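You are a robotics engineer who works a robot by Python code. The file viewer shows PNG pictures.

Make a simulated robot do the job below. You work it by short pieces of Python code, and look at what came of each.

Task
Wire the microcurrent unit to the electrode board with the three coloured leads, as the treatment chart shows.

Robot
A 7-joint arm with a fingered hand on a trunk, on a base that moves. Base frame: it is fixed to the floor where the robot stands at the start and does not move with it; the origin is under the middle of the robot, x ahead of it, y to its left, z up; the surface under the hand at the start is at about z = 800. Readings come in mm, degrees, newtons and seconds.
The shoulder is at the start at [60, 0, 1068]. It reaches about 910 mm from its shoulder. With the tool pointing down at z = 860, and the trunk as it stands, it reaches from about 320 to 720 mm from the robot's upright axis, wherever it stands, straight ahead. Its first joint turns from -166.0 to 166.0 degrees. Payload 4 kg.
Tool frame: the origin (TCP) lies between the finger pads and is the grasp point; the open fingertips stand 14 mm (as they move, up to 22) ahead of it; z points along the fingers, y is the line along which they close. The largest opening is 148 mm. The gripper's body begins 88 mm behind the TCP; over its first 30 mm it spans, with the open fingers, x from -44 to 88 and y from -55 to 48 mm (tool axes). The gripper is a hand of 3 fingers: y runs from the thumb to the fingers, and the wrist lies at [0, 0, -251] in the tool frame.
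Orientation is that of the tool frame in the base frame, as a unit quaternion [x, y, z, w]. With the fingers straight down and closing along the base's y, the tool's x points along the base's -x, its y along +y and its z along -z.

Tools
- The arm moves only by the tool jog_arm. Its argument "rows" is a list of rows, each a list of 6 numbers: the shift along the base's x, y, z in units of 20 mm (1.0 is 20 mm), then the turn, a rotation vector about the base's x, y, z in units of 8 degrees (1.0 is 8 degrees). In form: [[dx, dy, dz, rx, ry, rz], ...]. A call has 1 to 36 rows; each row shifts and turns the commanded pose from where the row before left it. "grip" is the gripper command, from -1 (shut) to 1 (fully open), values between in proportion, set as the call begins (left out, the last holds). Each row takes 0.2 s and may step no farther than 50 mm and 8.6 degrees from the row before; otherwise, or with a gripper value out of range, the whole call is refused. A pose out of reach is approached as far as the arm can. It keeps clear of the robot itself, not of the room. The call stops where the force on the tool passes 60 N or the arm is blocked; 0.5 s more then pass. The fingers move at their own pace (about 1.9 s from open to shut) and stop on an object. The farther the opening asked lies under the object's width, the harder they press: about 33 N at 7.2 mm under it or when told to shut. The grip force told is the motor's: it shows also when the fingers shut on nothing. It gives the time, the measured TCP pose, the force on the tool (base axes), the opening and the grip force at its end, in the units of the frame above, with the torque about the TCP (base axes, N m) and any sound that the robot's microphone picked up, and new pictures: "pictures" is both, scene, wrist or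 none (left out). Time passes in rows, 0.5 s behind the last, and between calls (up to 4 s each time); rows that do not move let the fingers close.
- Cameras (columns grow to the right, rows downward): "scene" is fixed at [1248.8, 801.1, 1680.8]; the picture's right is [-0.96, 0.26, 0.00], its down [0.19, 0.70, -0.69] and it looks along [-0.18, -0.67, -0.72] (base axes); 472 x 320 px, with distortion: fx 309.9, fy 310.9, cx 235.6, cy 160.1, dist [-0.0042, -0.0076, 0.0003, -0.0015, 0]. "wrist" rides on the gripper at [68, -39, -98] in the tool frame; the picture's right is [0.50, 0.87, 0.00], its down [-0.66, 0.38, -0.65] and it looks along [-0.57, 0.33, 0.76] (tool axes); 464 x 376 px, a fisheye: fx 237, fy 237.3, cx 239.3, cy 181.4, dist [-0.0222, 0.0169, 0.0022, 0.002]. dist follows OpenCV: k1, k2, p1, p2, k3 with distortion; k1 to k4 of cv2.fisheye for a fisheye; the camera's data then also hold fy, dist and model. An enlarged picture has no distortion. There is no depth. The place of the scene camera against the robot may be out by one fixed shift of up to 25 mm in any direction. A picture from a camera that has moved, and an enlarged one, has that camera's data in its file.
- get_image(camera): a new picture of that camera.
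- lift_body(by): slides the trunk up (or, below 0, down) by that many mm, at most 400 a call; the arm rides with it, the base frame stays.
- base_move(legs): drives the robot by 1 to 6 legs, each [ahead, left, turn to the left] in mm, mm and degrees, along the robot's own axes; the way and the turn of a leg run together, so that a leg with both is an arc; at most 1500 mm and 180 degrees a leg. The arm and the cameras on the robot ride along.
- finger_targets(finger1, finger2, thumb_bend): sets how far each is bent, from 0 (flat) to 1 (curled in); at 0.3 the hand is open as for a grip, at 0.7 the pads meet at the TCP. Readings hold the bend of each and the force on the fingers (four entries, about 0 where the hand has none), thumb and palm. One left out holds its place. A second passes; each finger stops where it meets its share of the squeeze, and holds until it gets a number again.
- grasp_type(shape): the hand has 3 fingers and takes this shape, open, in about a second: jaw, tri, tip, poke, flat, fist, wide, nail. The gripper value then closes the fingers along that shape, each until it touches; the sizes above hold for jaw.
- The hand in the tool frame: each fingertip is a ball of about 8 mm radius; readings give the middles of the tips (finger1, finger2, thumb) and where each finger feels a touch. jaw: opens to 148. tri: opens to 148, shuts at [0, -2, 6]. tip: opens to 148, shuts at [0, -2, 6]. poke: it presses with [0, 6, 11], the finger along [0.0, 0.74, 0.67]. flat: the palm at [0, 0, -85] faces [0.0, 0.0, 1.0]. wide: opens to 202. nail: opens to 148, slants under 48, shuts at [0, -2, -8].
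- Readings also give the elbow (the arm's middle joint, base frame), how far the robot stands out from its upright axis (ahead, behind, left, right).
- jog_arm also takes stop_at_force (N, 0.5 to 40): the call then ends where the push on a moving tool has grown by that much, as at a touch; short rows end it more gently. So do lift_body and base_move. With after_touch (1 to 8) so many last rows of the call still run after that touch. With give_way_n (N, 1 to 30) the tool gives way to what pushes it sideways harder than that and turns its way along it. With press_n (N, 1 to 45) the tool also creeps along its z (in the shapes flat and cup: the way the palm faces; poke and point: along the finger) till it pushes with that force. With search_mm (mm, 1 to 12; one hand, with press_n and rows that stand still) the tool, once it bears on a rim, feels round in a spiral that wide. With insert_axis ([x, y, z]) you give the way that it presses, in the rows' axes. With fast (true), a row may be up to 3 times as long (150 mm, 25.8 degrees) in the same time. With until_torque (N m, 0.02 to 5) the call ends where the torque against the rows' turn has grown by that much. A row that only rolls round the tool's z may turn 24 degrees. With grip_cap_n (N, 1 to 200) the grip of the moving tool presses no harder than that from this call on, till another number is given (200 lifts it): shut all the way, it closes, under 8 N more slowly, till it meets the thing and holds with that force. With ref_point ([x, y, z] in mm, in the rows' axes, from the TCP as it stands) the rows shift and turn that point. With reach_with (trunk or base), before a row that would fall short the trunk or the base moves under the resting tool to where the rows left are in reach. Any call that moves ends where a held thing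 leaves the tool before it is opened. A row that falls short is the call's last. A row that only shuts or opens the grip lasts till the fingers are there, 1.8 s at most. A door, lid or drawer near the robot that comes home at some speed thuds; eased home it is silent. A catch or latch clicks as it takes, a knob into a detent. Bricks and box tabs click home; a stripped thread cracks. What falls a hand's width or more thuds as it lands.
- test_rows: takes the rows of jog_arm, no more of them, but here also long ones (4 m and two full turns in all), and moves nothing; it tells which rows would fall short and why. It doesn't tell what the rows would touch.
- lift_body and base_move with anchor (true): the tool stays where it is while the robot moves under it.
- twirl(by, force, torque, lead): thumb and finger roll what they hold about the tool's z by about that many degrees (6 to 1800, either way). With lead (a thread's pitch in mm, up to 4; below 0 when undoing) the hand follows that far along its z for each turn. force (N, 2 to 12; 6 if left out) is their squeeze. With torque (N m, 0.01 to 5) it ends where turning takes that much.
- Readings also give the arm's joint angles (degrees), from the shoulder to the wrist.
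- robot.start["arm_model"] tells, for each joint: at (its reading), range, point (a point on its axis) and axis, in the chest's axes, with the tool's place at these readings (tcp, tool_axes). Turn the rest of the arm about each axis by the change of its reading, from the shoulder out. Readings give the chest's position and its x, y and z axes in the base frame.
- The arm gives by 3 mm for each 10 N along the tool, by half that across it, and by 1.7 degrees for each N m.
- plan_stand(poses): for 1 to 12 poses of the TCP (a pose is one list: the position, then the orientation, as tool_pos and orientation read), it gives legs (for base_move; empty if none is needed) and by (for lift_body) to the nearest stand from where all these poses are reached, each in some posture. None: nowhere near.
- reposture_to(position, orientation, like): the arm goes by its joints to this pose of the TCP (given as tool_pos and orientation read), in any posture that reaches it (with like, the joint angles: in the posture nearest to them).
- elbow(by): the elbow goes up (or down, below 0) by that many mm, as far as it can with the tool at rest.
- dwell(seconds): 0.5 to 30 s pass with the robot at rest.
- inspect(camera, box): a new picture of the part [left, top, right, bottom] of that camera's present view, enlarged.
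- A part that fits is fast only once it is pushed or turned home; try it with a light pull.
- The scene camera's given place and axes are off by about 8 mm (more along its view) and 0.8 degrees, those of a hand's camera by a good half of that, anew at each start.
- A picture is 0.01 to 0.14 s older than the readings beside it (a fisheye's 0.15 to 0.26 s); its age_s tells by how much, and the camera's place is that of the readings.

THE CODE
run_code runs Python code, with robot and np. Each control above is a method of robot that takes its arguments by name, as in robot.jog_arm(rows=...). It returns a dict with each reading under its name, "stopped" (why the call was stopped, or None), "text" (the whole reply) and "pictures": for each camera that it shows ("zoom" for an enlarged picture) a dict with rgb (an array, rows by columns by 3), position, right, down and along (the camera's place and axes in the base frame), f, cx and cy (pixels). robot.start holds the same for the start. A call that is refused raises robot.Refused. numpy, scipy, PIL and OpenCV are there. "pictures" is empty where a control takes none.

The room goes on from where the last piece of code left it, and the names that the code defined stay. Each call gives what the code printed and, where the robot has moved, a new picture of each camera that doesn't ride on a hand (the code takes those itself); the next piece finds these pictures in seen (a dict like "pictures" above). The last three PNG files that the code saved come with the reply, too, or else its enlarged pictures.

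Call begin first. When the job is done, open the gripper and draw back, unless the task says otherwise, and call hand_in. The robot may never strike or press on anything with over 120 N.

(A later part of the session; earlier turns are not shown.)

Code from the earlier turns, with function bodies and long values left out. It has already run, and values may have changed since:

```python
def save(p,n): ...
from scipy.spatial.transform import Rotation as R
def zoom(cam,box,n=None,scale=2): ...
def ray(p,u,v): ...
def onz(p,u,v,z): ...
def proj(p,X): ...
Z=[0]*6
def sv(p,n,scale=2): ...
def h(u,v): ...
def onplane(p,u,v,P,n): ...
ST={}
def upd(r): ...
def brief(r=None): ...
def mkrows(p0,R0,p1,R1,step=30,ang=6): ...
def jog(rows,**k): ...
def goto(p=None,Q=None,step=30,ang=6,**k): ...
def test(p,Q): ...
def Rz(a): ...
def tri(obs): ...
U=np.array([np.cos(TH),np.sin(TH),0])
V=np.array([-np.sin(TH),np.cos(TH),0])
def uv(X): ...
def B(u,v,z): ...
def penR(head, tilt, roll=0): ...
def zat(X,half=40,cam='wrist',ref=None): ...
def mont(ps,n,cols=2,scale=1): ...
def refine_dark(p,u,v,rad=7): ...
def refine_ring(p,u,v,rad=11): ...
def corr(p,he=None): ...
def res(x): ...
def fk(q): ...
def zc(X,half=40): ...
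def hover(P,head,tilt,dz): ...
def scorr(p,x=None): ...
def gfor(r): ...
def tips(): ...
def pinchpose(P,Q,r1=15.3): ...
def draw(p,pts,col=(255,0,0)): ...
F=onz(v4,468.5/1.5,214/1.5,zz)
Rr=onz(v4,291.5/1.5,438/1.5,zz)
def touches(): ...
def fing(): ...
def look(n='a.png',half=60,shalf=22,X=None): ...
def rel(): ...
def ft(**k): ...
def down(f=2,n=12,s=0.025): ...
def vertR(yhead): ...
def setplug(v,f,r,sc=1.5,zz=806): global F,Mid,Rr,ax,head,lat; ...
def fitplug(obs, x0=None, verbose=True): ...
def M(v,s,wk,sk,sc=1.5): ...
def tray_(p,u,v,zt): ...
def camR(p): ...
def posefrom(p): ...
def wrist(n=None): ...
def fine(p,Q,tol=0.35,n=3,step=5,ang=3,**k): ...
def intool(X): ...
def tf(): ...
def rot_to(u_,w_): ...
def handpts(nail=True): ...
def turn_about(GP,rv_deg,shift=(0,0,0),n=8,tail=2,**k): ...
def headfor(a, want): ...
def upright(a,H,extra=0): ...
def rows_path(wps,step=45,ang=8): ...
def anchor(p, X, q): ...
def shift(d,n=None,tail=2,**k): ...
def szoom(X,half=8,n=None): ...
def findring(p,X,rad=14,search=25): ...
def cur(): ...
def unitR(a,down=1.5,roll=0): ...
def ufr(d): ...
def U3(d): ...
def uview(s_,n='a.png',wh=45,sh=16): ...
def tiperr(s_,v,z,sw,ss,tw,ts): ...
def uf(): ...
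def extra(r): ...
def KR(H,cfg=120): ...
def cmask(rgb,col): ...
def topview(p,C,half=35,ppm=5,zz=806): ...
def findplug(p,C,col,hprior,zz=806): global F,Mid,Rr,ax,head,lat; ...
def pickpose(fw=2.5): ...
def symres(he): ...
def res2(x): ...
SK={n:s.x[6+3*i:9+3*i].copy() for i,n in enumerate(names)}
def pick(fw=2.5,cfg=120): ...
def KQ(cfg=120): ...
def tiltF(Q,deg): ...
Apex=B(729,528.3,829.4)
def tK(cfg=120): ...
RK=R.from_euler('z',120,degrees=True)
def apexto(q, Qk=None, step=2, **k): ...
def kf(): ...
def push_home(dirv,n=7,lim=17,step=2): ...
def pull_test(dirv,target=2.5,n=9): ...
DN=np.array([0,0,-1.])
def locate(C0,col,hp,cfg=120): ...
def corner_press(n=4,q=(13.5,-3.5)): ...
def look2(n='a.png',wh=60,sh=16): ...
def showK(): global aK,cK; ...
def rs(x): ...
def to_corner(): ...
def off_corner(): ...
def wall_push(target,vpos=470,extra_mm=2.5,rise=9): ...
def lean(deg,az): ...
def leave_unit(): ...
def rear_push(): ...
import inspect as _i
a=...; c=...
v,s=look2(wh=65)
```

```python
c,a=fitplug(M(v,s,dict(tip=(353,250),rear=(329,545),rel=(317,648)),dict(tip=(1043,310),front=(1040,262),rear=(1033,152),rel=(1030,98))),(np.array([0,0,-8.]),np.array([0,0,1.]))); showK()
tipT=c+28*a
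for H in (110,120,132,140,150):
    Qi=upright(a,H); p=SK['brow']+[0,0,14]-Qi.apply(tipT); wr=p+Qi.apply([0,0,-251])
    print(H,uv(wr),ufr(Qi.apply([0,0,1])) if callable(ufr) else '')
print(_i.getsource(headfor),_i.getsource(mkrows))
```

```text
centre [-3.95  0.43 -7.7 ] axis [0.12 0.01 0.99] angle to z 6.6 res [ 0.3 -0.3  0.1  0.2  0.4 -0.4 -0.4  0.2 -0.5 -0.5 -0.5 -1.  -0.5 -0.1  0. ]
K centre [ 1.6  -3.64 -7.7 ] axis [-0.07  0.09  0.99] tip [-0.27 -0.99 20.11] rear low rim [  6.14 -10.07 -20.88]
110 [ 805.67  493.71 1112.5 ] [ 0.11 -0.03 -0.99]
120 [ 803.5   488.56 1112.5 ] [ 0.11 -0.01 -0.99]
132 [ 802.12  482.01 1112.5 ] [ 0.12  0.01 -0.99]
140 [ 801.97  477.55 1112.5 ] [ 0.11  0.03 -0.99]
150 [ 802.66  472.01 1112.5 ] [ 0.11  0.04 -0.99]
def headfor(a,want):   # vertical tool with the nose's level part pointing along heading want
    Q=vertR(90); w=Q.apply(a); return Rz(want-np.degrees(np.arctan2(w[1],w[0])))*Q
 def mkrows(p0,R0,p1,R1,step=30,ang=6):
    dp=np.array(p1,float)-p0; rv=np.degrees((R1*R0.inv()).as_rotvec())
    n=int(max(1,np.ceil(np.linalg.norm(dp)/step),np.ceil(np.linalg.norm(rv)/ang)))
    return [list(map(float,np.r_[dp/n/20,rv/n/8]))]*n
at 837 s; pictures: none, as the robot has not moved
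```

```python
p0,R0=cur()
for H in (120,132,145):
  for ex in (0,2,4):
    Qi=R.from_rotvec(-np.radians(ex)*V)*upright(a,H)
    for hz in (20,-15):
        p=SK['brow']+[0,0,hz]-Qi.apply(tipT)
        r=robot.test_rows(rows=mkrows(p0,R0,p,Qi,60,20)); print(H,ex,hz,ufr(Qi.apply([0,0,1])),r['text'][:200].replace('\n',' | '))
print(uv(np.r_[ST['robot x, y, heading'][:2],0]))
```

```text
120 0 20 [ 0.11 -0.01 -0.99] every row is in reach | fingertips at the last pose, as now bent (base frame): [[941.0, -167.0, 877.0], [953.0, -182.0, 878.0], [932.0, -184.0, 878.0]]
120 0 -15 [ 0.11 -0.01 -0.99] every row is in reach | fingertips at the last pose, as now bent (base frame): [[941.0, -167.0, 842.0], [953.0, -182.0, 843.0], [932.0, -184.0, 843.0]]
120 2 20 [ 0.15 -0.01 -0.99] every row is in reach | fingertips at the last pose, as now bent (base frame): [[940.0, -167.0, 877.0], [952.0, -182.0, 879.0], [931.0, -184.0, 878.0]]
120 2 -15 [ 0.15 -0.01 -0.99] every row is in reach | fingertips at the last pose, as now bent (base frame): [[940.0, -167.0, 842.0], [952.0, -182.0, 844.0], [931.0, -184.0, 843.0]]
120 4 20 [ 0.18 -0.   -0.98] every row is in reach | fingertips at the last pose, as now bent (base frame): [[939.0, -166.0, 876.0], [951.0, -181.0, 879.0], [930.0, -183.0, 878.0]]
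120 4 -15 [ 0.18 -0.   -0.98] every row is in reach | fingertips at the last pose, as now bent (base frame): [[939.0, -166.0, 841.0], [951.0, -181.0, 844.0], [930.0, -183.0, 843.0]]
132 0 20 [ 0.12  0.01 -0.99] every row is in reach | fingertips at the last pose, as now bent (base frame): [[938.0, -169.0, 877.0], [953.0, -181.0, 878.0], [933.0, -187.0, 878.0]]
132 0 -15 [ 0.12  0.01 -0.99] every row is in reach | fingertips at the last pose, as now bent (base frame): [[938.0, -169.0, 842.0], [953.0, -181.0, 843.0], [933.0, -187.0, 843.0]]
132 2 20 [ 0.15  0.02 -0.99] every row is in reach | fingertips at the last pose, as now bent (base frame): [[937.0, -168.0, 877.0], [952.0, -180.0, 879.0], [932.0, -186.0, 878.0]]
132 2 -15 [ 0.15  0.02 -0.99] every row is in reach | fingertips at the last pose, as now bent (base frame): [[937.0, -168.0, 842.0], [952.0, -180.0, 844.0], [932.0, -186.0, 843.0]]
132 4 20 [ 0.18  0.02 -0.98] every row is in reach | fingertips at the last pose, as now bent (base frame): [[937.0, -167.0, 876.0], [951.0, -179.0, 879.0], [932.0, -186.0, 878.0]]
132 4 -15 [ 0.18  0.02 -0.98] every row is in reach | fingertips at the last pose, as now bent (base frame): [[937.0, -167.0, 841.0], [951.0, -179.0, 844.0], [932.0, -186.0, 843.0]]
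145 0 20 [ 0.11  0.04 -0.99] every row is in reach | fingertips at the last pose, as now bent (base frame): [[935.0, -170.0, 877.0], [952.0, -179.0, 878.0], [935.0, -190.0, 878.0]]
145 0 -15 [ 0.11  0.04 -0.99] every row is in reach | fingertips at the last pose, as now bent (base frame): [[935.0, -170.0, 842.0], [952.0, -179.0, 843.0], [935.0, -190.0, 843.0]]
145 2 20 [ 0.14  0.04 -0.99] every row is in reach | fingertips at the last pose, as now bent (base frame): [[935.0, -170.0, 877.0], [952.0, -178.0, 878.0], [934.0, -189.0, 878.0]]
145 2 -15 [ 0.14  0.04 -0.99] every row is in reach | fingertips at the last pose, as now bent (base frame): [[935.0, -170.0, 842.0], [952.0, -178.0, 843.0], [934.0, -189.0, 843.0]]
145 4 20 [ 0.18  0.05 -0.98] every row is in reach | fingertips at the last pose, as now bent (base frame): [[934.0, -169.0, 876.0], [951.0, -178.0, 879.0], [933.0, -188.0, 878.0]]
145 4 -15 [ 0.18  0.05 -0.98] every row is in reach | fingertips at the last pose, as now bent (base frame): [[934.0, -169.0, 841.0], [951.0, -178.0, 844.0], [933.0, -188.0, 843.0]]
[ 83.29 543.72   0.  ]
at 837 s; pictures: scene
```

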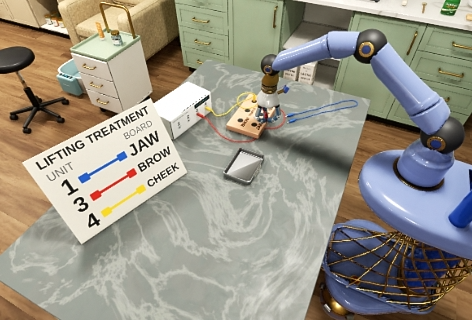

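```python
Qi=R.from_rotvec(-np.radians(3.5)*V)*upright(a,88)
p=SK['brow']+[0,0,14]-Qi.apply(tipT); print(uv(p+Qi.apply([0,0,-251])),ufr(Qi.apply(a)))
r=robot.test_rows(rows=mkrows(*cur(),p,Qi,60,20)); print(r['text'][:200])
if 'every row' in r['text']:
    goto(p+[0,0,12],Qi,step=8,ang=4,stop_at_force=4); goto(p,Qi,step=4); jog([Z,Z]); print(cur()[0]+cur()[1].apply(tipT)-SK['brow'],ST['joint angles'],uf())
    v=zc(SK['brow']+[0,0,20],70); s=szoom(SK['brow']+[0,0,20],16); mont([v,s],'a.png',scale=1.5)
    print(proj(v,SK['brow'])*1.5,proj(s,SK['brow'])*1.5+[708,0])
```

```text
[ 796.94  503.22 1110.74] [ 0.06  0.01 -1.  ]
every row is in reach
fingertips at the last pose, as now bent (base frame): [[947.0, -167.0, 871.0], [949.0, -185.0, 873.0], [930.0, -176.0, 872.0]]
[-0.83  1.23 12.95] [3.7, 70.3, -0.3, 32.6, -4.7, 69.3, -46.2] [-0.11  0.33 -0.02]
[362.59 252.67] [1046.24  309.88]
at 844 s; pictures: scene, a.png
```

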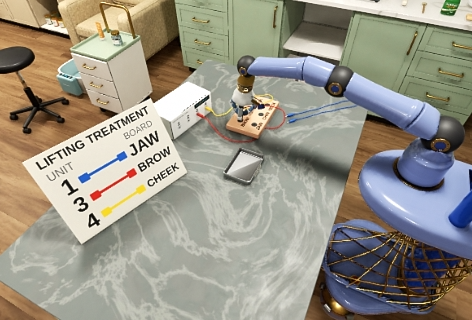

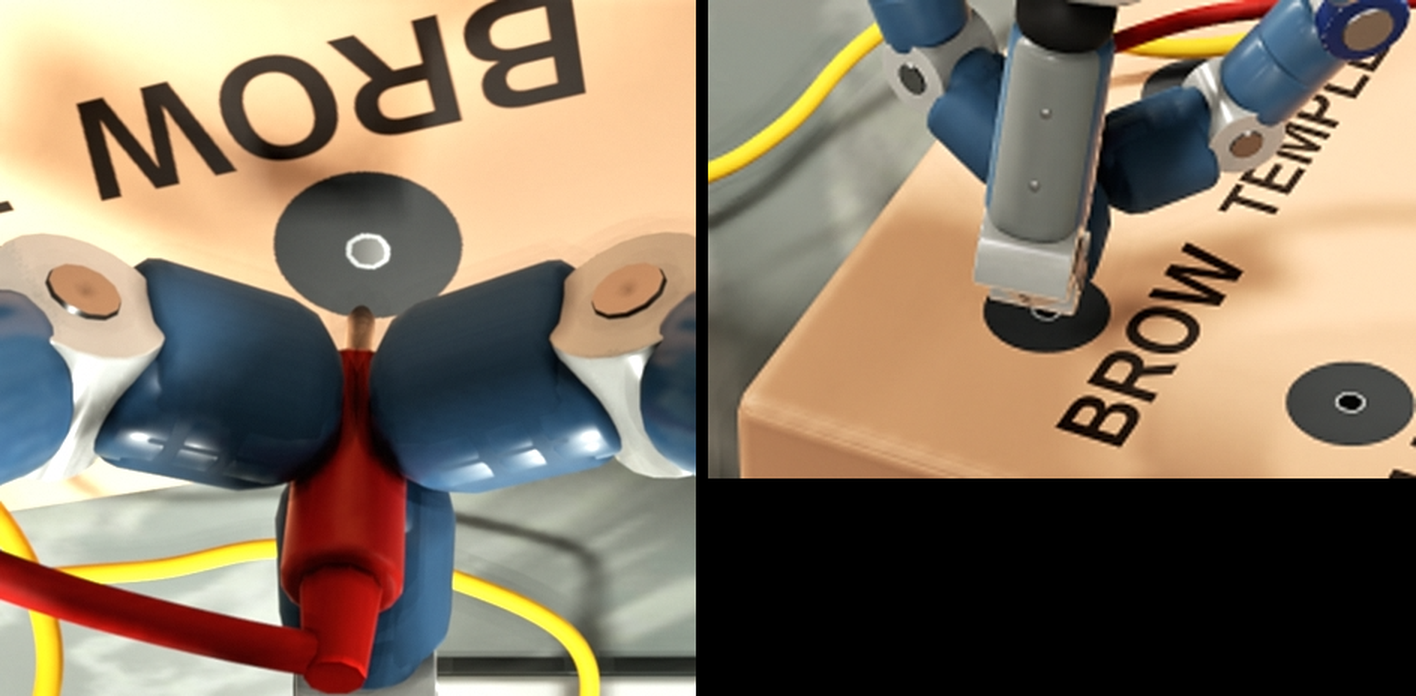

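```python
va,e=anchor(v,SK['brow'],(368/1.5,250/1.5)); t,Q=cur(); tp=t+Q.apply(tipT)
X=onz(va,361/1.5,311/1.5,tp[2]); print(e,X-SK['brow'],tp-SK['brow'],proj(v,tp)*1.5)
d=SK['brow']+[0,0,3]-X; shift(d,n=6,stop_at_force=2); print(uf())
v=zc(SK['brow']+[0,0,3],25); s=szoom(SK['brow']+[0,0,10],10); mont([v,s],'a.png',scale=1.5)
t,Q=cur(); tp=t+Q.apply(tipT); print(tp-SK['brow'],proj(v,SK['brow'])*1.5,proj(v,tp)*1.5)
```

```text
[-0.46 -0.64  0.26] [-0.83  0.52 12.95] [-0.83  1.23 12.95] [358.34 310.41]
[-0.04  0.17  0.43]
[-0.56 -0.6   3.81] [363.2  302.12] [345.38 353.41]
at 848 s; pictures: scene, a.png
```

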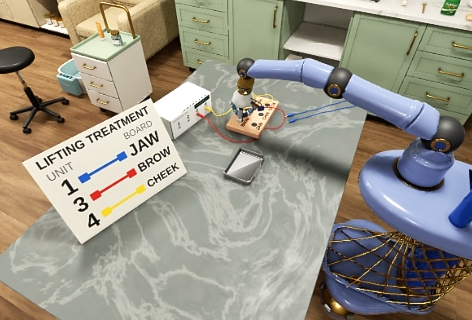

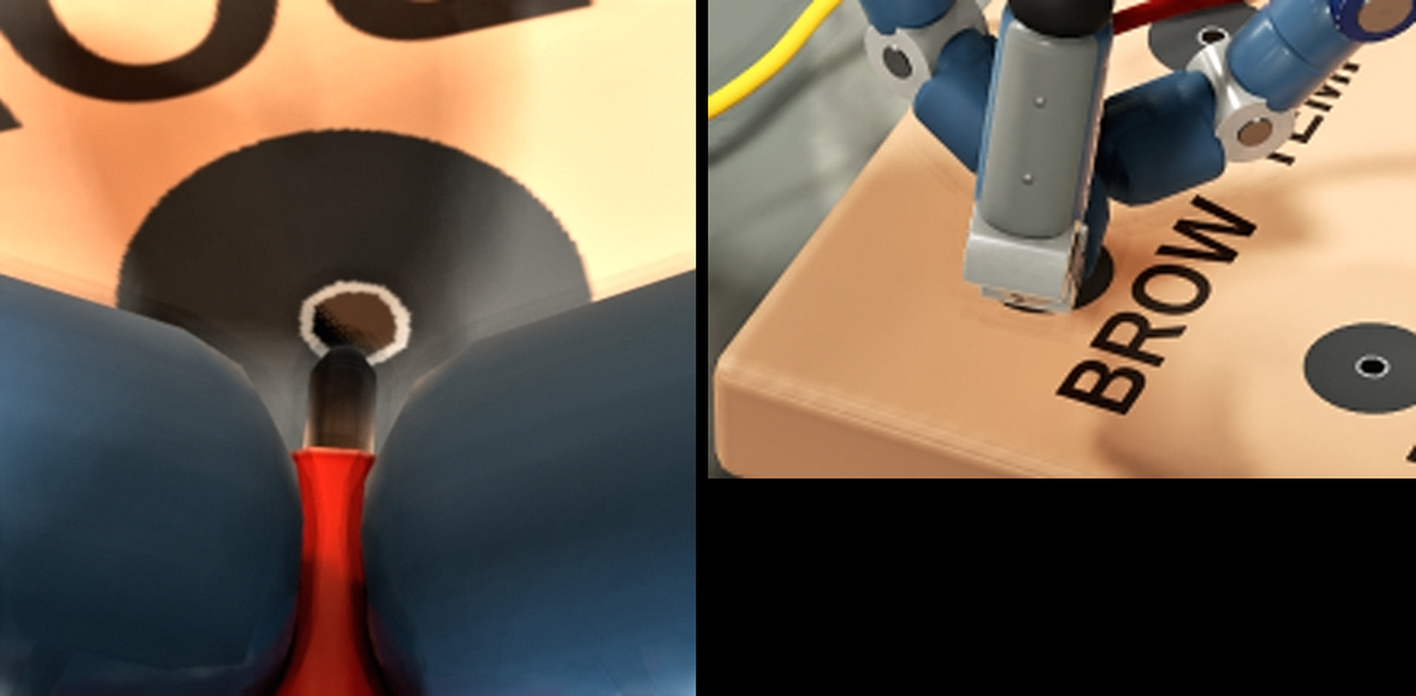

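```python
rt=np.array(v['right']); rt[2]=0; rt/=np.linalg.norm(rt)
for i in range(6):
    shift(np.array([0,0,-2.])+(0.5*rt if i==0 else 0),n=2,stop_at_force=4); t,Q=cur(); f=np.array(ST['mean force']); print(t+Q.apply(tipT)-SK['brow'],f,ST['finger forces'],extra(ST) if False else '')
    if ST['stopped'] or f[2]>3: break
v=zc(SK['brow']+[0,0,12],50); s=szoom(SK['brow']+[0,0,10],10); mont([v,s],'a.png',scale=1.5)
```

```text
[-0.    0.02  1.78] [ 0.33  0.15 -0.16] [7.1, 8.1, 0.0, 0.0, 8.1, 0.0] 
[ 0.44  0.15 -0.95] [-0.31  0.01  0.35] [7.0, 8.0, 0.0, 0.1, 8.1, 0.0] 
[ 0.56 -0.3  -2.  ] [-0.02 -0.07  0.88] [6.9, 8.6, 0.0, 0.0, 8.2, 0.1] 
[-0.03 -0.62 -4.21] [ 1.74 -1.82  1.77] [6.5, 10.7, 0.0, 0.0, 7.4, 0.0] 
[ 0.01 -0.83 -4.63] [ 2.   -2.02  2.4 ] [7.3, 10.7, 0.1, 0.0, 7.5, 0.0] 
[ 0.13 -0.87 -6.  ] [ 2.48 -2.58  5.44] [7.3, 11.5, 0.0, 0.0, 7.5, 0.0]
at 858 s; pictures: scene, a.png
```

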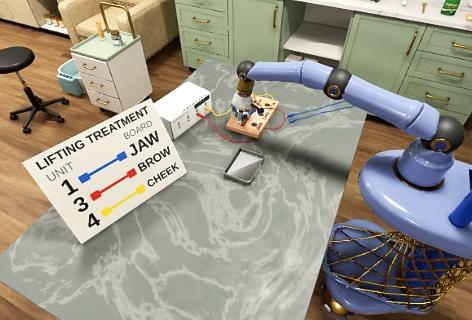

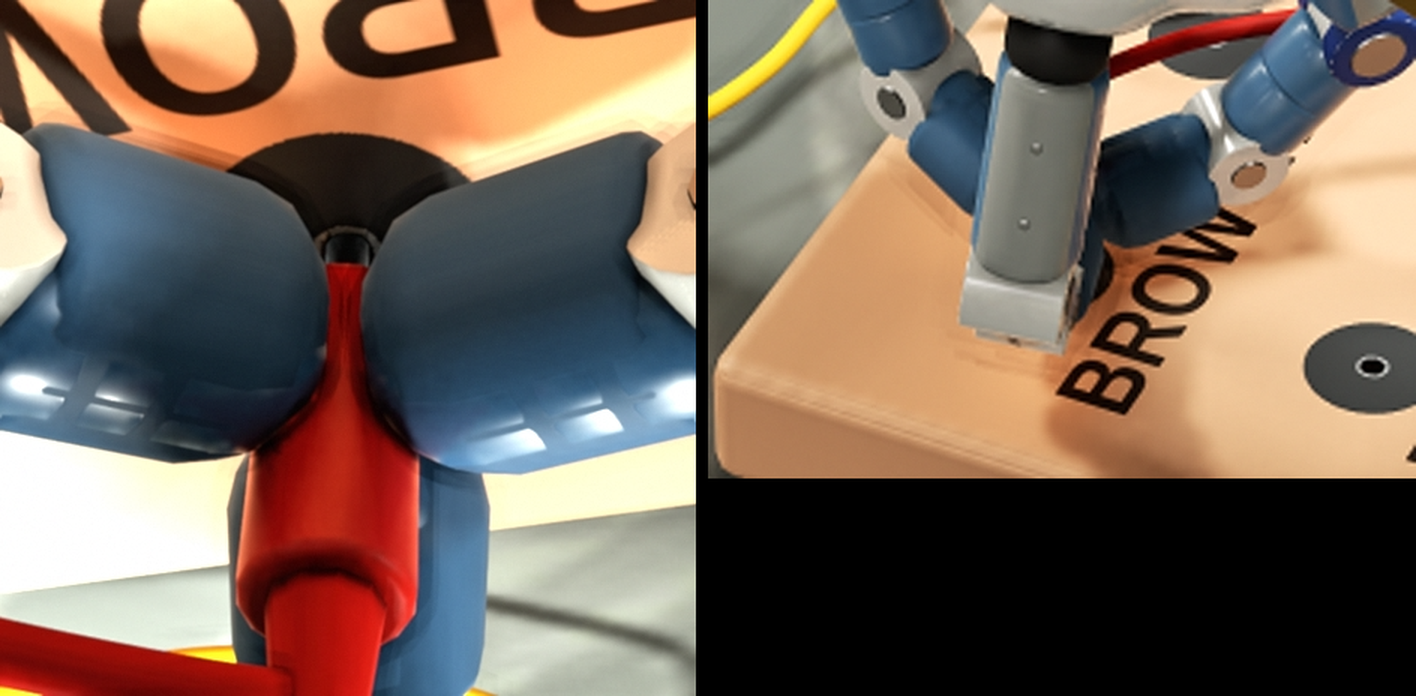

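```python
shift(1.2*U,n=2); print(uf())
jog([Z]*4,grip=gfor(20)); print(uf(),ST['finger forces'])
shift([0,0,9],n=4); jog([Z]*6,grip=-1,grip_cap_n=14); print(uf(),ST['finger forces'],tK())
v=zc(SK['brow']+[0,0,12],50); s=szoom(SK['brow']+[0,0,10],10); mont([v,s],'a.png',scale=1.5)
```

```text
[-0.57  0.97  4.21]
[-0.22  0.01  0.19] [0.1, 0.0, 0.0, 0.0, 0.1, 0.0]
[-0.3   0.39  0.15] [7.5, 8.1, 0.1, 0.1, 8.4, 0.0] [[-2.2, 1.4, -2.2], [2.3, -7.3, -6.7], [8.3, 1.0, -5.6]]
at 865 s; pictures: scene, a.png
```

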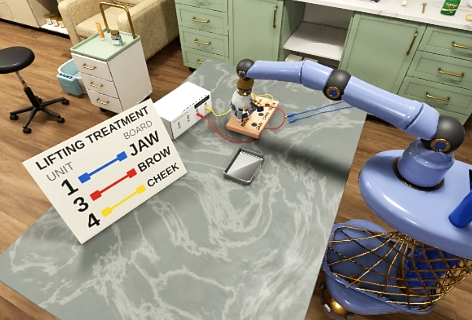

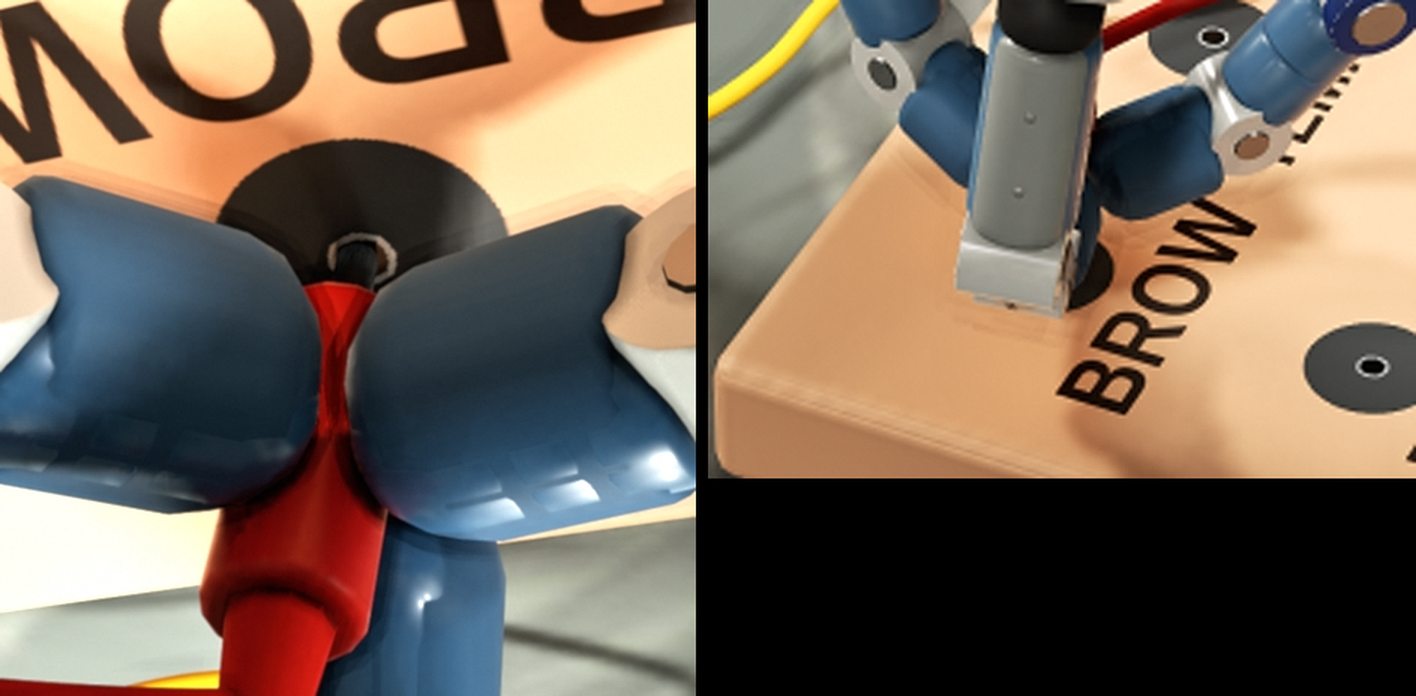

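```python
va,e=anchor(v,SK['brow'],(363/1.5,257/1.5))
for dz in (35,37,39): print(dz,onz(va,284/1.5,612/1.5,829.3+dz)-SK['brow'])
t,Q=cur(); print(t-SK['brow'],[np.round(t+Q.apply(f)-SK['brow'],1) for f in ST['fingertips']],[np.round(RK.apply(f),1) for f in ST['fingertips']], v['right'],v['along'])
v=zc(SK['brow']+[0,0,25],85); s=szoom(SK['brow']+[0,0,30],28); mont([v,s],'a.png',scale=1.5)
```

```text
35 [-2.11 -4.49 35.01]
37 [-3.49 -1.9  37.01]
39 [-4.86  0.68 39.01]
[-0.25  2.27 19.99] [array([ 3.3, 10.8, 27.9]), array([ 6.6, -7. , 29.4]), array([-13.6,   2.3,  27.3])] [array([-7.2,  3.9, -9. ]), array([ -0.2, -12.8,  -7.6]), array([11.5,  6.2, -7.8])] [ 0.84  0.54 -0.05] [ 0.39 -0.66 -0.65]
at 865 s; pictures: a.png
```

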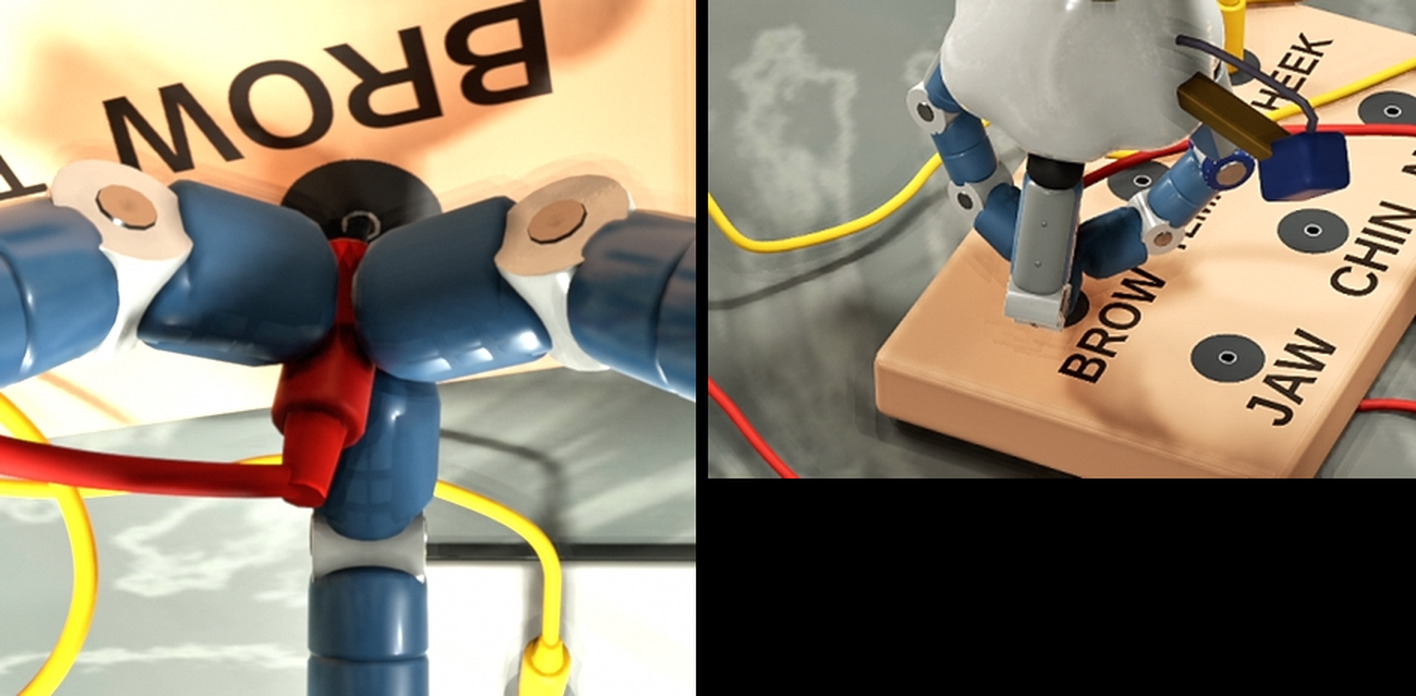

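```python
shift([2.3,1.3,-1],n=3); print(ST['mean force'])
sn=push_home(DN,n=3); print(sn,tK())
v=zc(SK['brow']+[0,0,12],50); s=szoom(SK['brow']+[0,0,10],10); mont([v,s],'a.png',scale=1.5)
```

```text
[-1.68, 0.25, 1.38]
[ 945.7 -177.   848.5] [-1.76  0.27  3.76] [11.3, 12.3, 0.0, 0.0, 14.6, 0.0] []
[ 945.6 -177.4  846.1] [-1.77 -0.25  3.06] [11.0, 12.4, 0.0, 0.1, 14.3, 0.1] []
[ 946.2 -177.6  844.8] [-2.4  -0.02  5.49] [11.3, 12.4, 0.1, 0.0, 15.6, 0.0] []
False [[-1.2, 0.1, -2.5], [2.4, -7.9, -5.9], [8.1, 1.6, -2.5]]
at 869 s; pictures: scene, a.png
```

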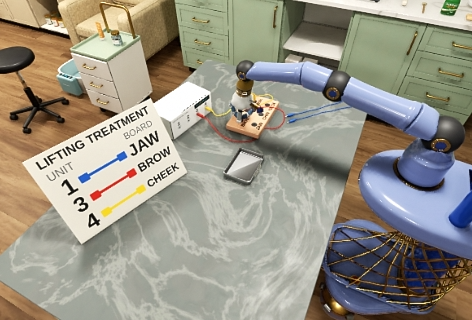

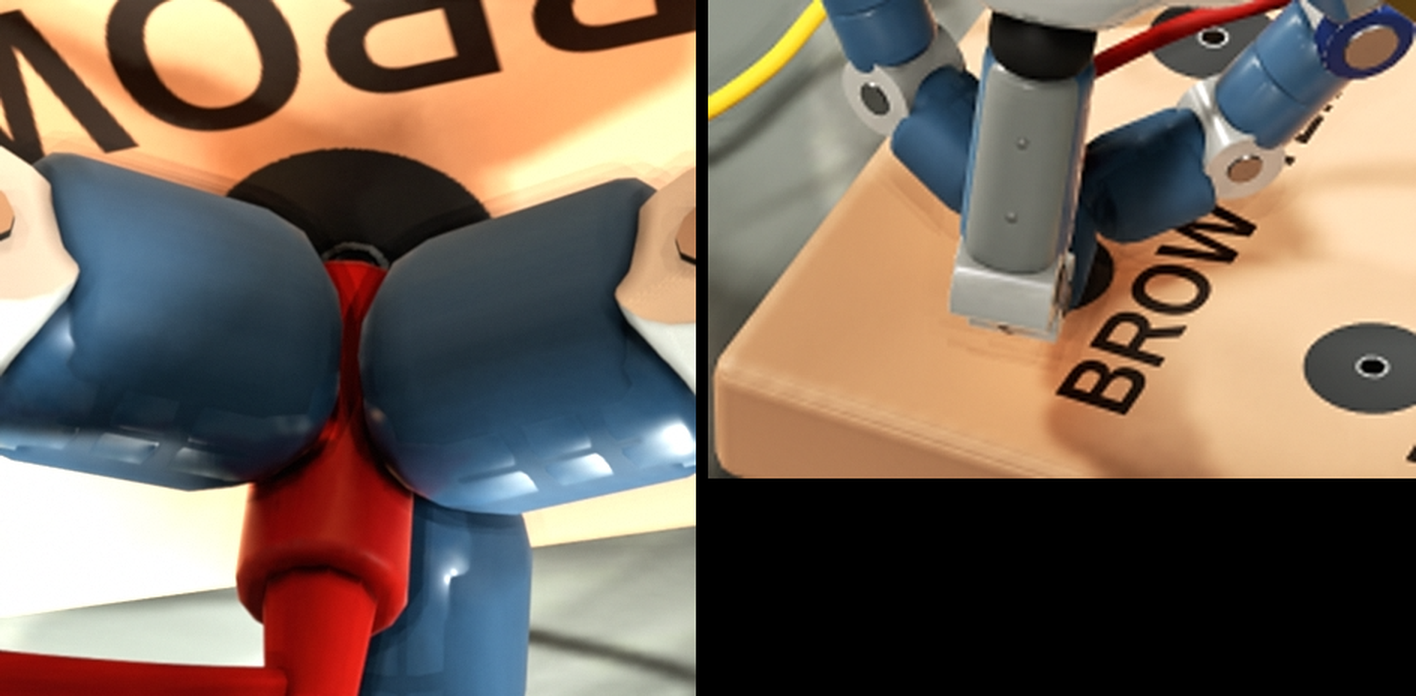

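```python
shift([-0.6,0,0],n=1)
sn=push_home(DN,n=7); print(sn,tK())
if sn: pull_test(DN,n=14)
v=zc(SK['brow']+[0,0,12],50); s=szoom(SK['brow']+[0,0,10],10); mont([v,s],'a.png',scale=1.5)
```

```text
[ 945.3 -176.9  844.3] [-1.31 -0.21  6.91] [11.9, 13.5, 0.1, 0.1, 15.0, 0.0] []
[ 946.1 -177.2  844. ] [-1.32  0.14  9.22] [12.7, 13.7, 0.0, 0.0, 15.7, 0.0] []
[ 946.1 -177.2  842.7] [-1.41  1.12 11.77] [14.5, 14.2, 0.1, 0.0, 16.1, 0.0] []
[ 945. -177.  839.] [-0.86  0.15  9.19] [13.5, 14.3, 0.1, 0.0, 15.8, 0.0] ['heard: snap']
[ 945.2 -177.9  838.6] [-1.34  0.28 12.75] [14.3, 14.6, 0.0, 0.0, 16.4, 0.1] []
True [[-1.6, 0.2, -1.8], [1.8, -7.7, -5.4], [8.7, 1.3, -3.0]]
pull 2.8 [ 945.8 -177.6  841.9] []
at 884 s; pictures: scene, a.png
```

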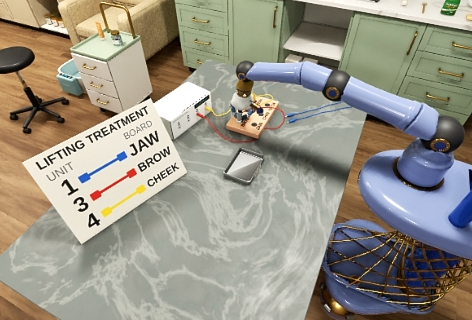

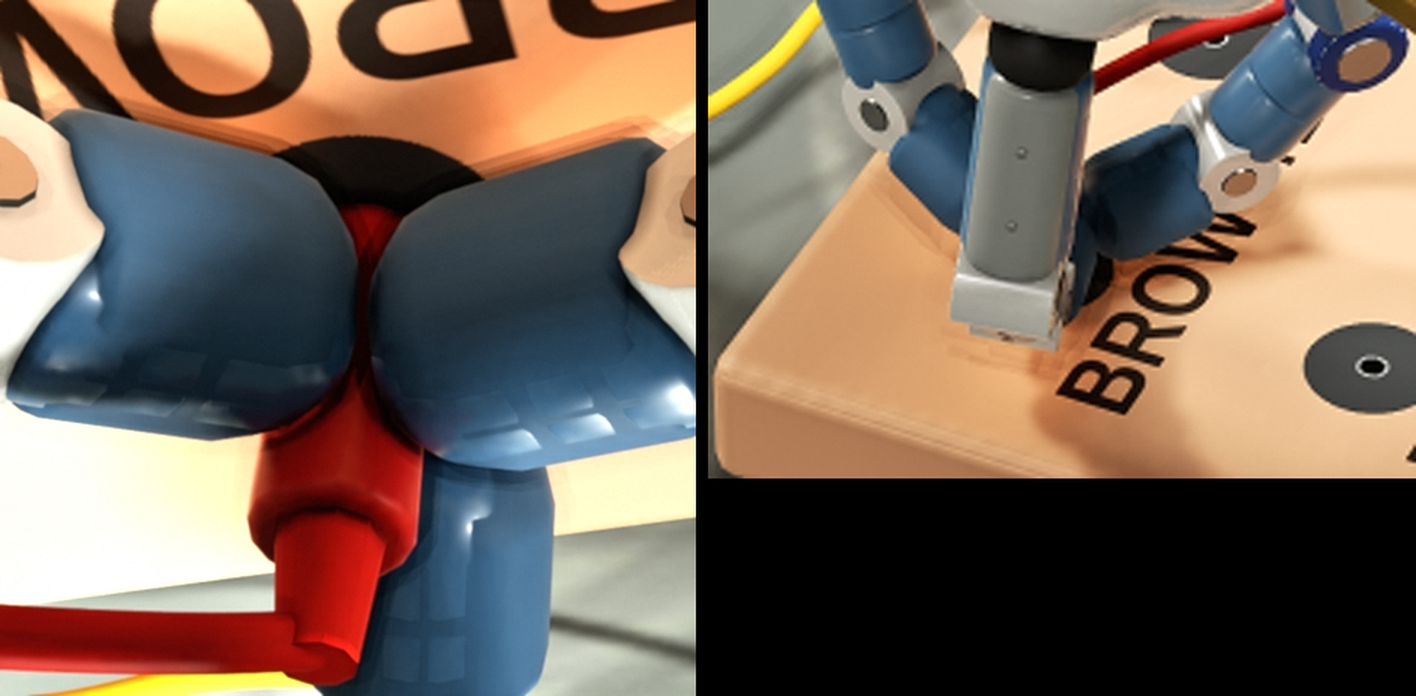

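```python
jog([Z]*4,grip=gfor(27)); shift([0,0,25],n=6,stop_at_force=3); print(uf(),ST['finger forces'])
jog([Z]*4,grip=gfor(45)); print(uf(),ST['finger forces'])
shift(np.array([0,0,55])-12*U,n=8,stop_at_force=3); print(uf(),ST['finger forces'])
s1_=szoom(SK['brow']+[0,0,20],25); s2_=zoom('scene',[150,60,380,215]); mont([s1_,s2_],'a.png',scale=1.5)
```

```text
[ 0.01  0.39 -0.21] [0.0, 0.1, 0.0, 0.1, 0.1, 0.0]
[-0.35  0.14 -0.06] [0.1, 0.0, 0.0, 0.0, 0.1, 0.0]
[-0.29  0.1   0.37] [0.0, 0.0, 0.0, 0.0, 0.1, 0.1]
at 893 s; pictures: scene, a.png
```

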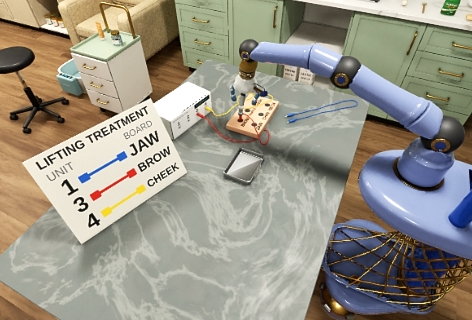

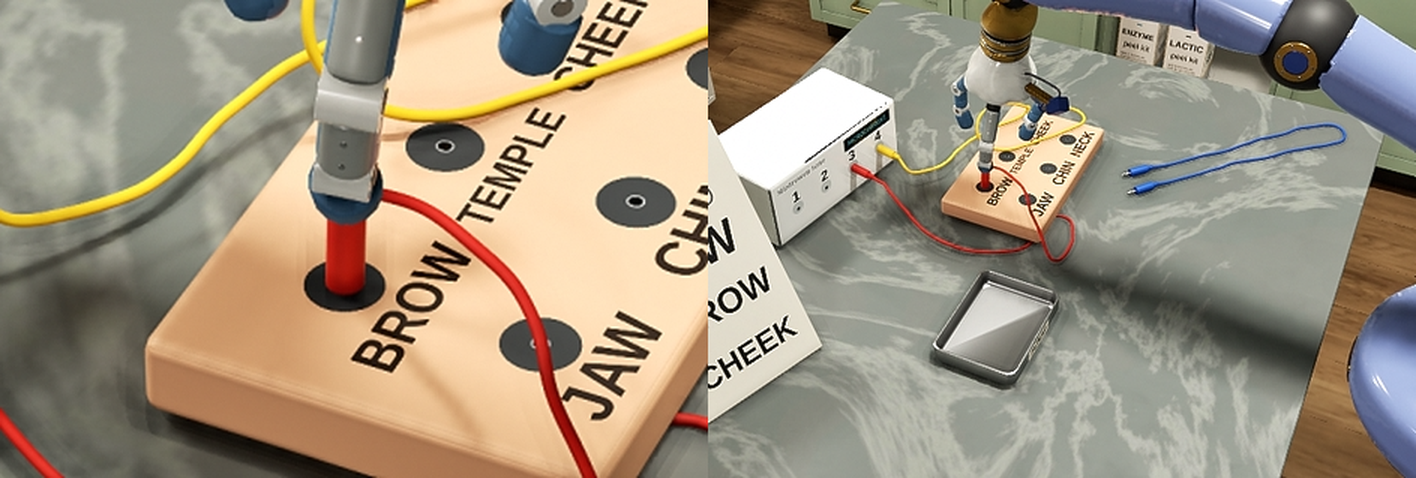

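```python
goto(B(740,520,935),KR(100),step=10,ang=5,stop_at_force=4); jog([Z,Z])
v=zc(B(745,530,820),150); s=szoom(B(740,530,820),32); mont([v,s],'a.png',scale=1.5)
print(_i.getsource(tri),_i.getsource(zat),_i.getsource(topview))
```

```text
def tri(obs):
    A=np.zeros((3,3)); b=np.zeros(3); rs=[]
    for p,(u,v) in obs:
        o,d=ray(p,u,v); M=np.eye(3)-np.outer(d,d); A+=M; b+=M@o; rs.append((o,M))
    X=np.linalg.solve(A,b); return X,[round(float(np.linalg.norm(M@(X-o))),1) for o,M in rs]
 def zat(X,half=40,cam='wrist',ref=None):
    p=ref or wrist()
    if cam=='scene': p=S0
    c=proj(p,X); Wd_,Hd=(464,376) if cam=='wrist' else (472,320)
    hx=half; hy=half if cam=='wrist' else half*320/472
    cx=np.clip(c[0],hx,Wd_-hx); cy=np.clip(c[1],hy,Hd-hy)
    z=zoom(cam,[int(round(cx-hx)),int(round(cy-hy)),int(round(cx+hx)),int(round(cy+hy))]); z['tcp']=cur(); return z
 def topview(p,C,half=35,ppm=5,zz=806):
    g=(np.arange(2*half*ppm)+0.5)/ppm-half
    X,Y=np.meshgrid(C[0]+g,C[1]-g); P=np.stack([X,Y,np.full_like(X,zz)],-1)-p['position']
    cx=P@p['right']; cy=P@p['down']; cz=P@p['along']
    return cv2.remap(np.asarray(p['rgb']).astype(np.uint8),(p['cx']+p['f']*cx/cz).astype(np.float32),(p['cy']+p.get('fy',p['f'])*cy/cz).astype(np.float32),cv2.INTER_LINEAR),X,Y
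at 897 s; pictures: scene, a.png
```

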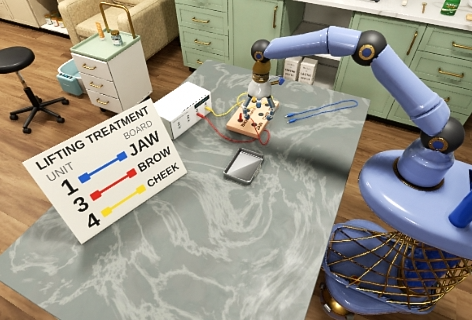

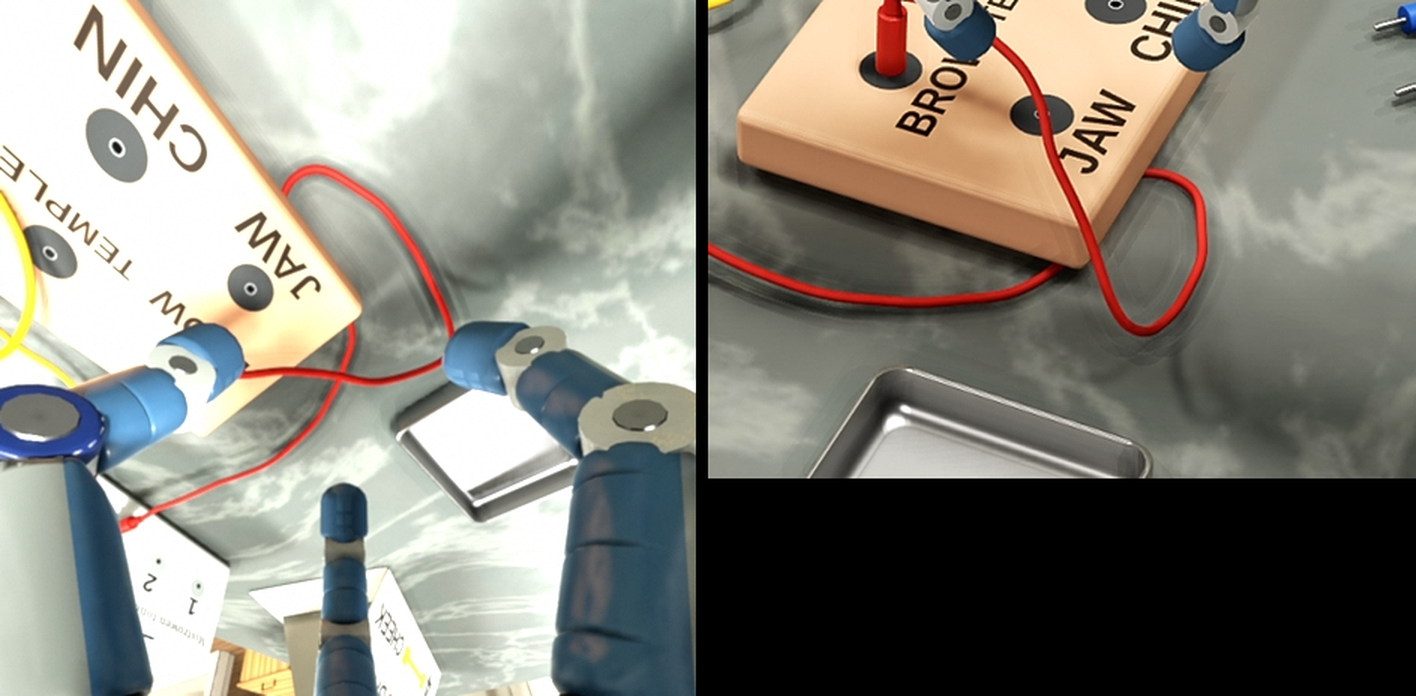

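```python
def poly(P,n=40):
    P=np.array(P,float); return np.concatenate([np.linspace(P[i],P[i+1],n) for i in range(len(P)-1)])
Wp=poly([(245,371),(290,372),(340,378),(385,382),(420,373),(448,352),(447,320),(430,270),(405,232),(378,203),(345,180),(315,168),(290,185)],12)/1.5
va,_=anchor(v,SK['jaw'],(250/1.5,288/1.5)); sa,_=anchor(s,SK['jaw'],((1041-708)/1.5,115/1.5))
for q in [(1020,65),(1045,120),(1062,175),(1085,225),(1105,285),(1140,332),(1185,300),(1202,250),(1190,185)]:
    qs=((q[0]-708)/1.5,q[1]/1.5); res=[tri([(va,tuple(w)),(sa,qs)]) for w in Wp]; X,e=min(res,key=lambda r:r[1][0]); print(q,uv(X),e)
s=szoom(B(720,290,820),34,'b.png')
```

```text
(1020, 65) [765.67 511.03 878.54] [0.1, 0.1]
(1045, 120) [745.93 534.   876.3 ] [0.0, 0.0]
(1062, 175) [731.57 552.27 869.44] [0.1, 0.1]
(1085, 225) [717.66 563.73 859.74] [0.3, 0.3]
(1105, 285) [704.89 572.93 842.77] [0.2, 0.2]
(1140, 332) [693.71 563.31 815.6 ] [0.0, 0.0]
(1185, 300) [688.88 527.52 803.25] [0.0, 0.0]
(1202, 250) [691.   505.18 809.42] [0.0, 0.0]
(1190, 185) [690.54 528.   860.05] [0.1, 0.1]
at 897 s; pictures: b.png
```

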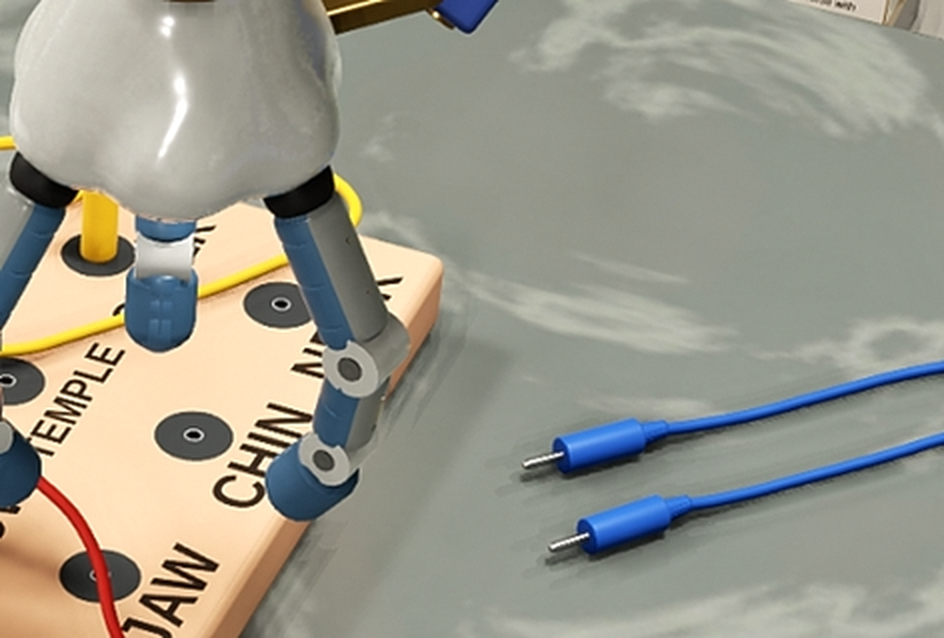

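```python
ApexL=Apex.copy()
goto(B(690,300,935),KR(60),step=12,ang=5,stop_at_force=4); jog([Z,Z]); print(ST['joint angles'])
ApexR=B(728.4,278.5,829.4)
v=zc(B(745,300,829),90); s=szoom(ApexR,14); mont([draw(v,[ApexR,SK['cheek'],B(768.1,328.2,829.3)]),draw(s,[ApexR])],'a.png',scale=1.5)
p0,R0=cur()
rows=mkrows(p0,R0,B(715,275,840),KR(152),60,20); print(robot.test_rows(rows=rows)['text'][:200])
print(robot.start['arm_model'])
```

```text
[27.5, 49.6, 6.2, 59.9, -4.9, 70.6, -92.3]
every row is in reach
fingertips at the last pose, as now bent (base frame): [[678.0, -260.0, 835.0], [744.0, -219.0, 834.0], [746.0, -296.0, 834.0]]
{'at': [51.79, 30.52, 15.08, 74.39, -7.82, 76.09, -126.83], 'range': [[-164.0, 164.0], [-84.0, 118.0], [-147.0, 147.0], [2.0, 147.0], [-164.0, 164.0], [-115.0, 115.0], [-172.0, 172.0]], 'point': [[60.0, 0.0, -161.7], [59.9, 0.0, 0.2], [91.7, -40.3, 87.2], [191.9, -152.3, 272.3], [276.3, -221.7, 282.5], [447.1, -349.6, 229.6], [447.1, -349.6, 159.6]], 'axis': [[0.0001, 0.0, -1.0], [0.7858, 0.6185, 0.0], [0.314, -0.399, 0.8615], [0.6201, 0.7733, 0.1321], [0.7769, -0.5819, -0.2404], [0.5995, 0.8003, 0.0001], [0.0001, 0.0001, -1.0]], 'slides': [False, False, False, False, False, False, False], 'tcp': [447.1, -349.6, -21.0], 'tool_axes': [[-1.0, 0.0001, -0.0001], [0.0001, 1.0, 0.0001], [0.0001, 0.0001, -1.0]]}
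at 907 s; pictures: scene, a.png
```

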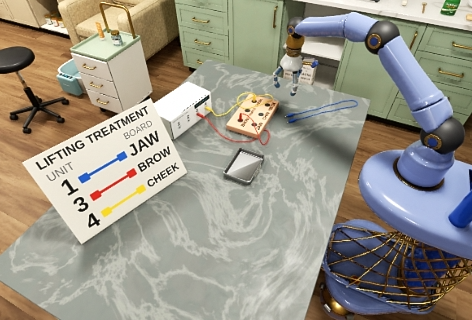

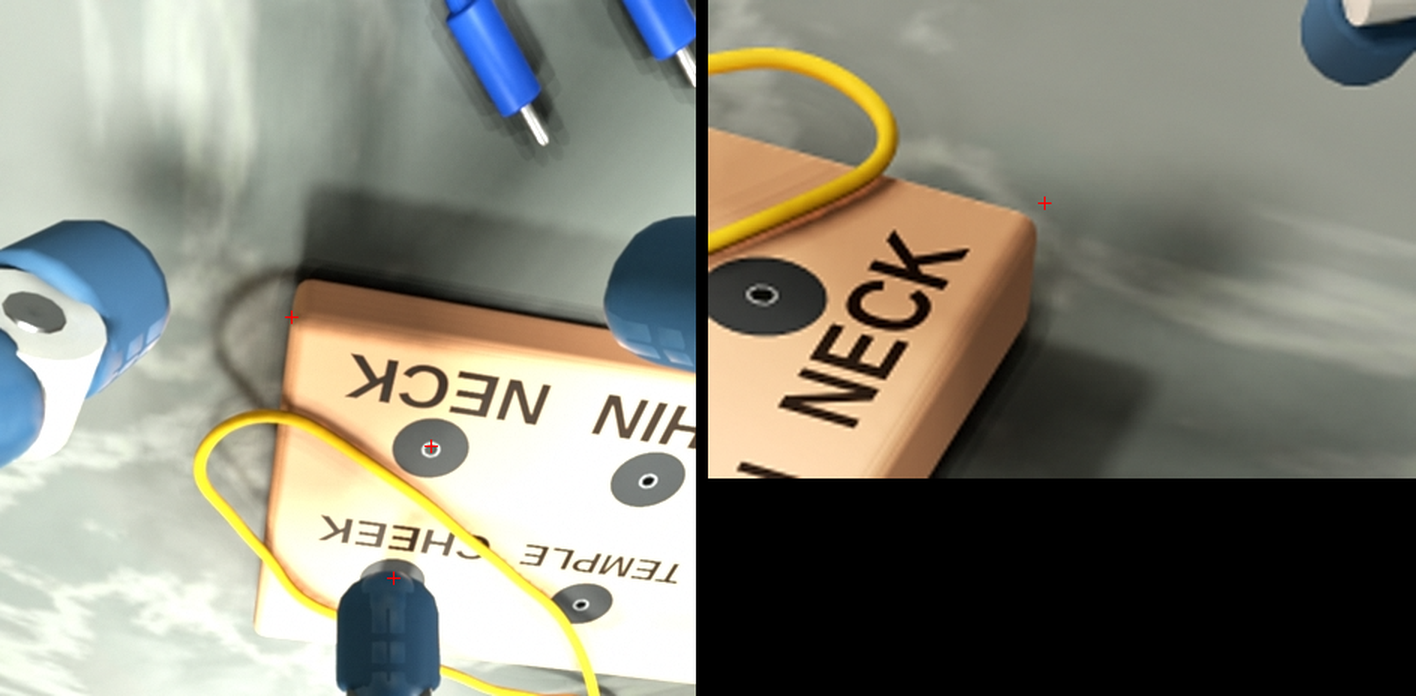

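```python
r=robot.base_move(legs=[[0,-230,0]]); upd(r); print(r['stopped'],ST['robot x, y, heading'],uv(np.r_[ST['robot x, y, heading'][:2],0]))
jog([Z]*4,grip=gfor(24))
v,im=locate(np.array([712,-186,806.]),'blue',6)
mont([im,draw(v,[F,Rr])],'a.png',scale=1.5); print(ST['joint angles'])
```

```text
None [268.7, 185.4, -40.6] [ 82.81 315.78   0.  ]
plug mid [ 709.82 -184.26  806.  ] [658.29 323.18 806.  ] head 6.4 extent 31.0 12.7 ext 0.2
[-3.4, 45.2, -3.3, 92.6, 4.3, 42.2, -19.0]
at 919 s; pictures: scene, a.png
```

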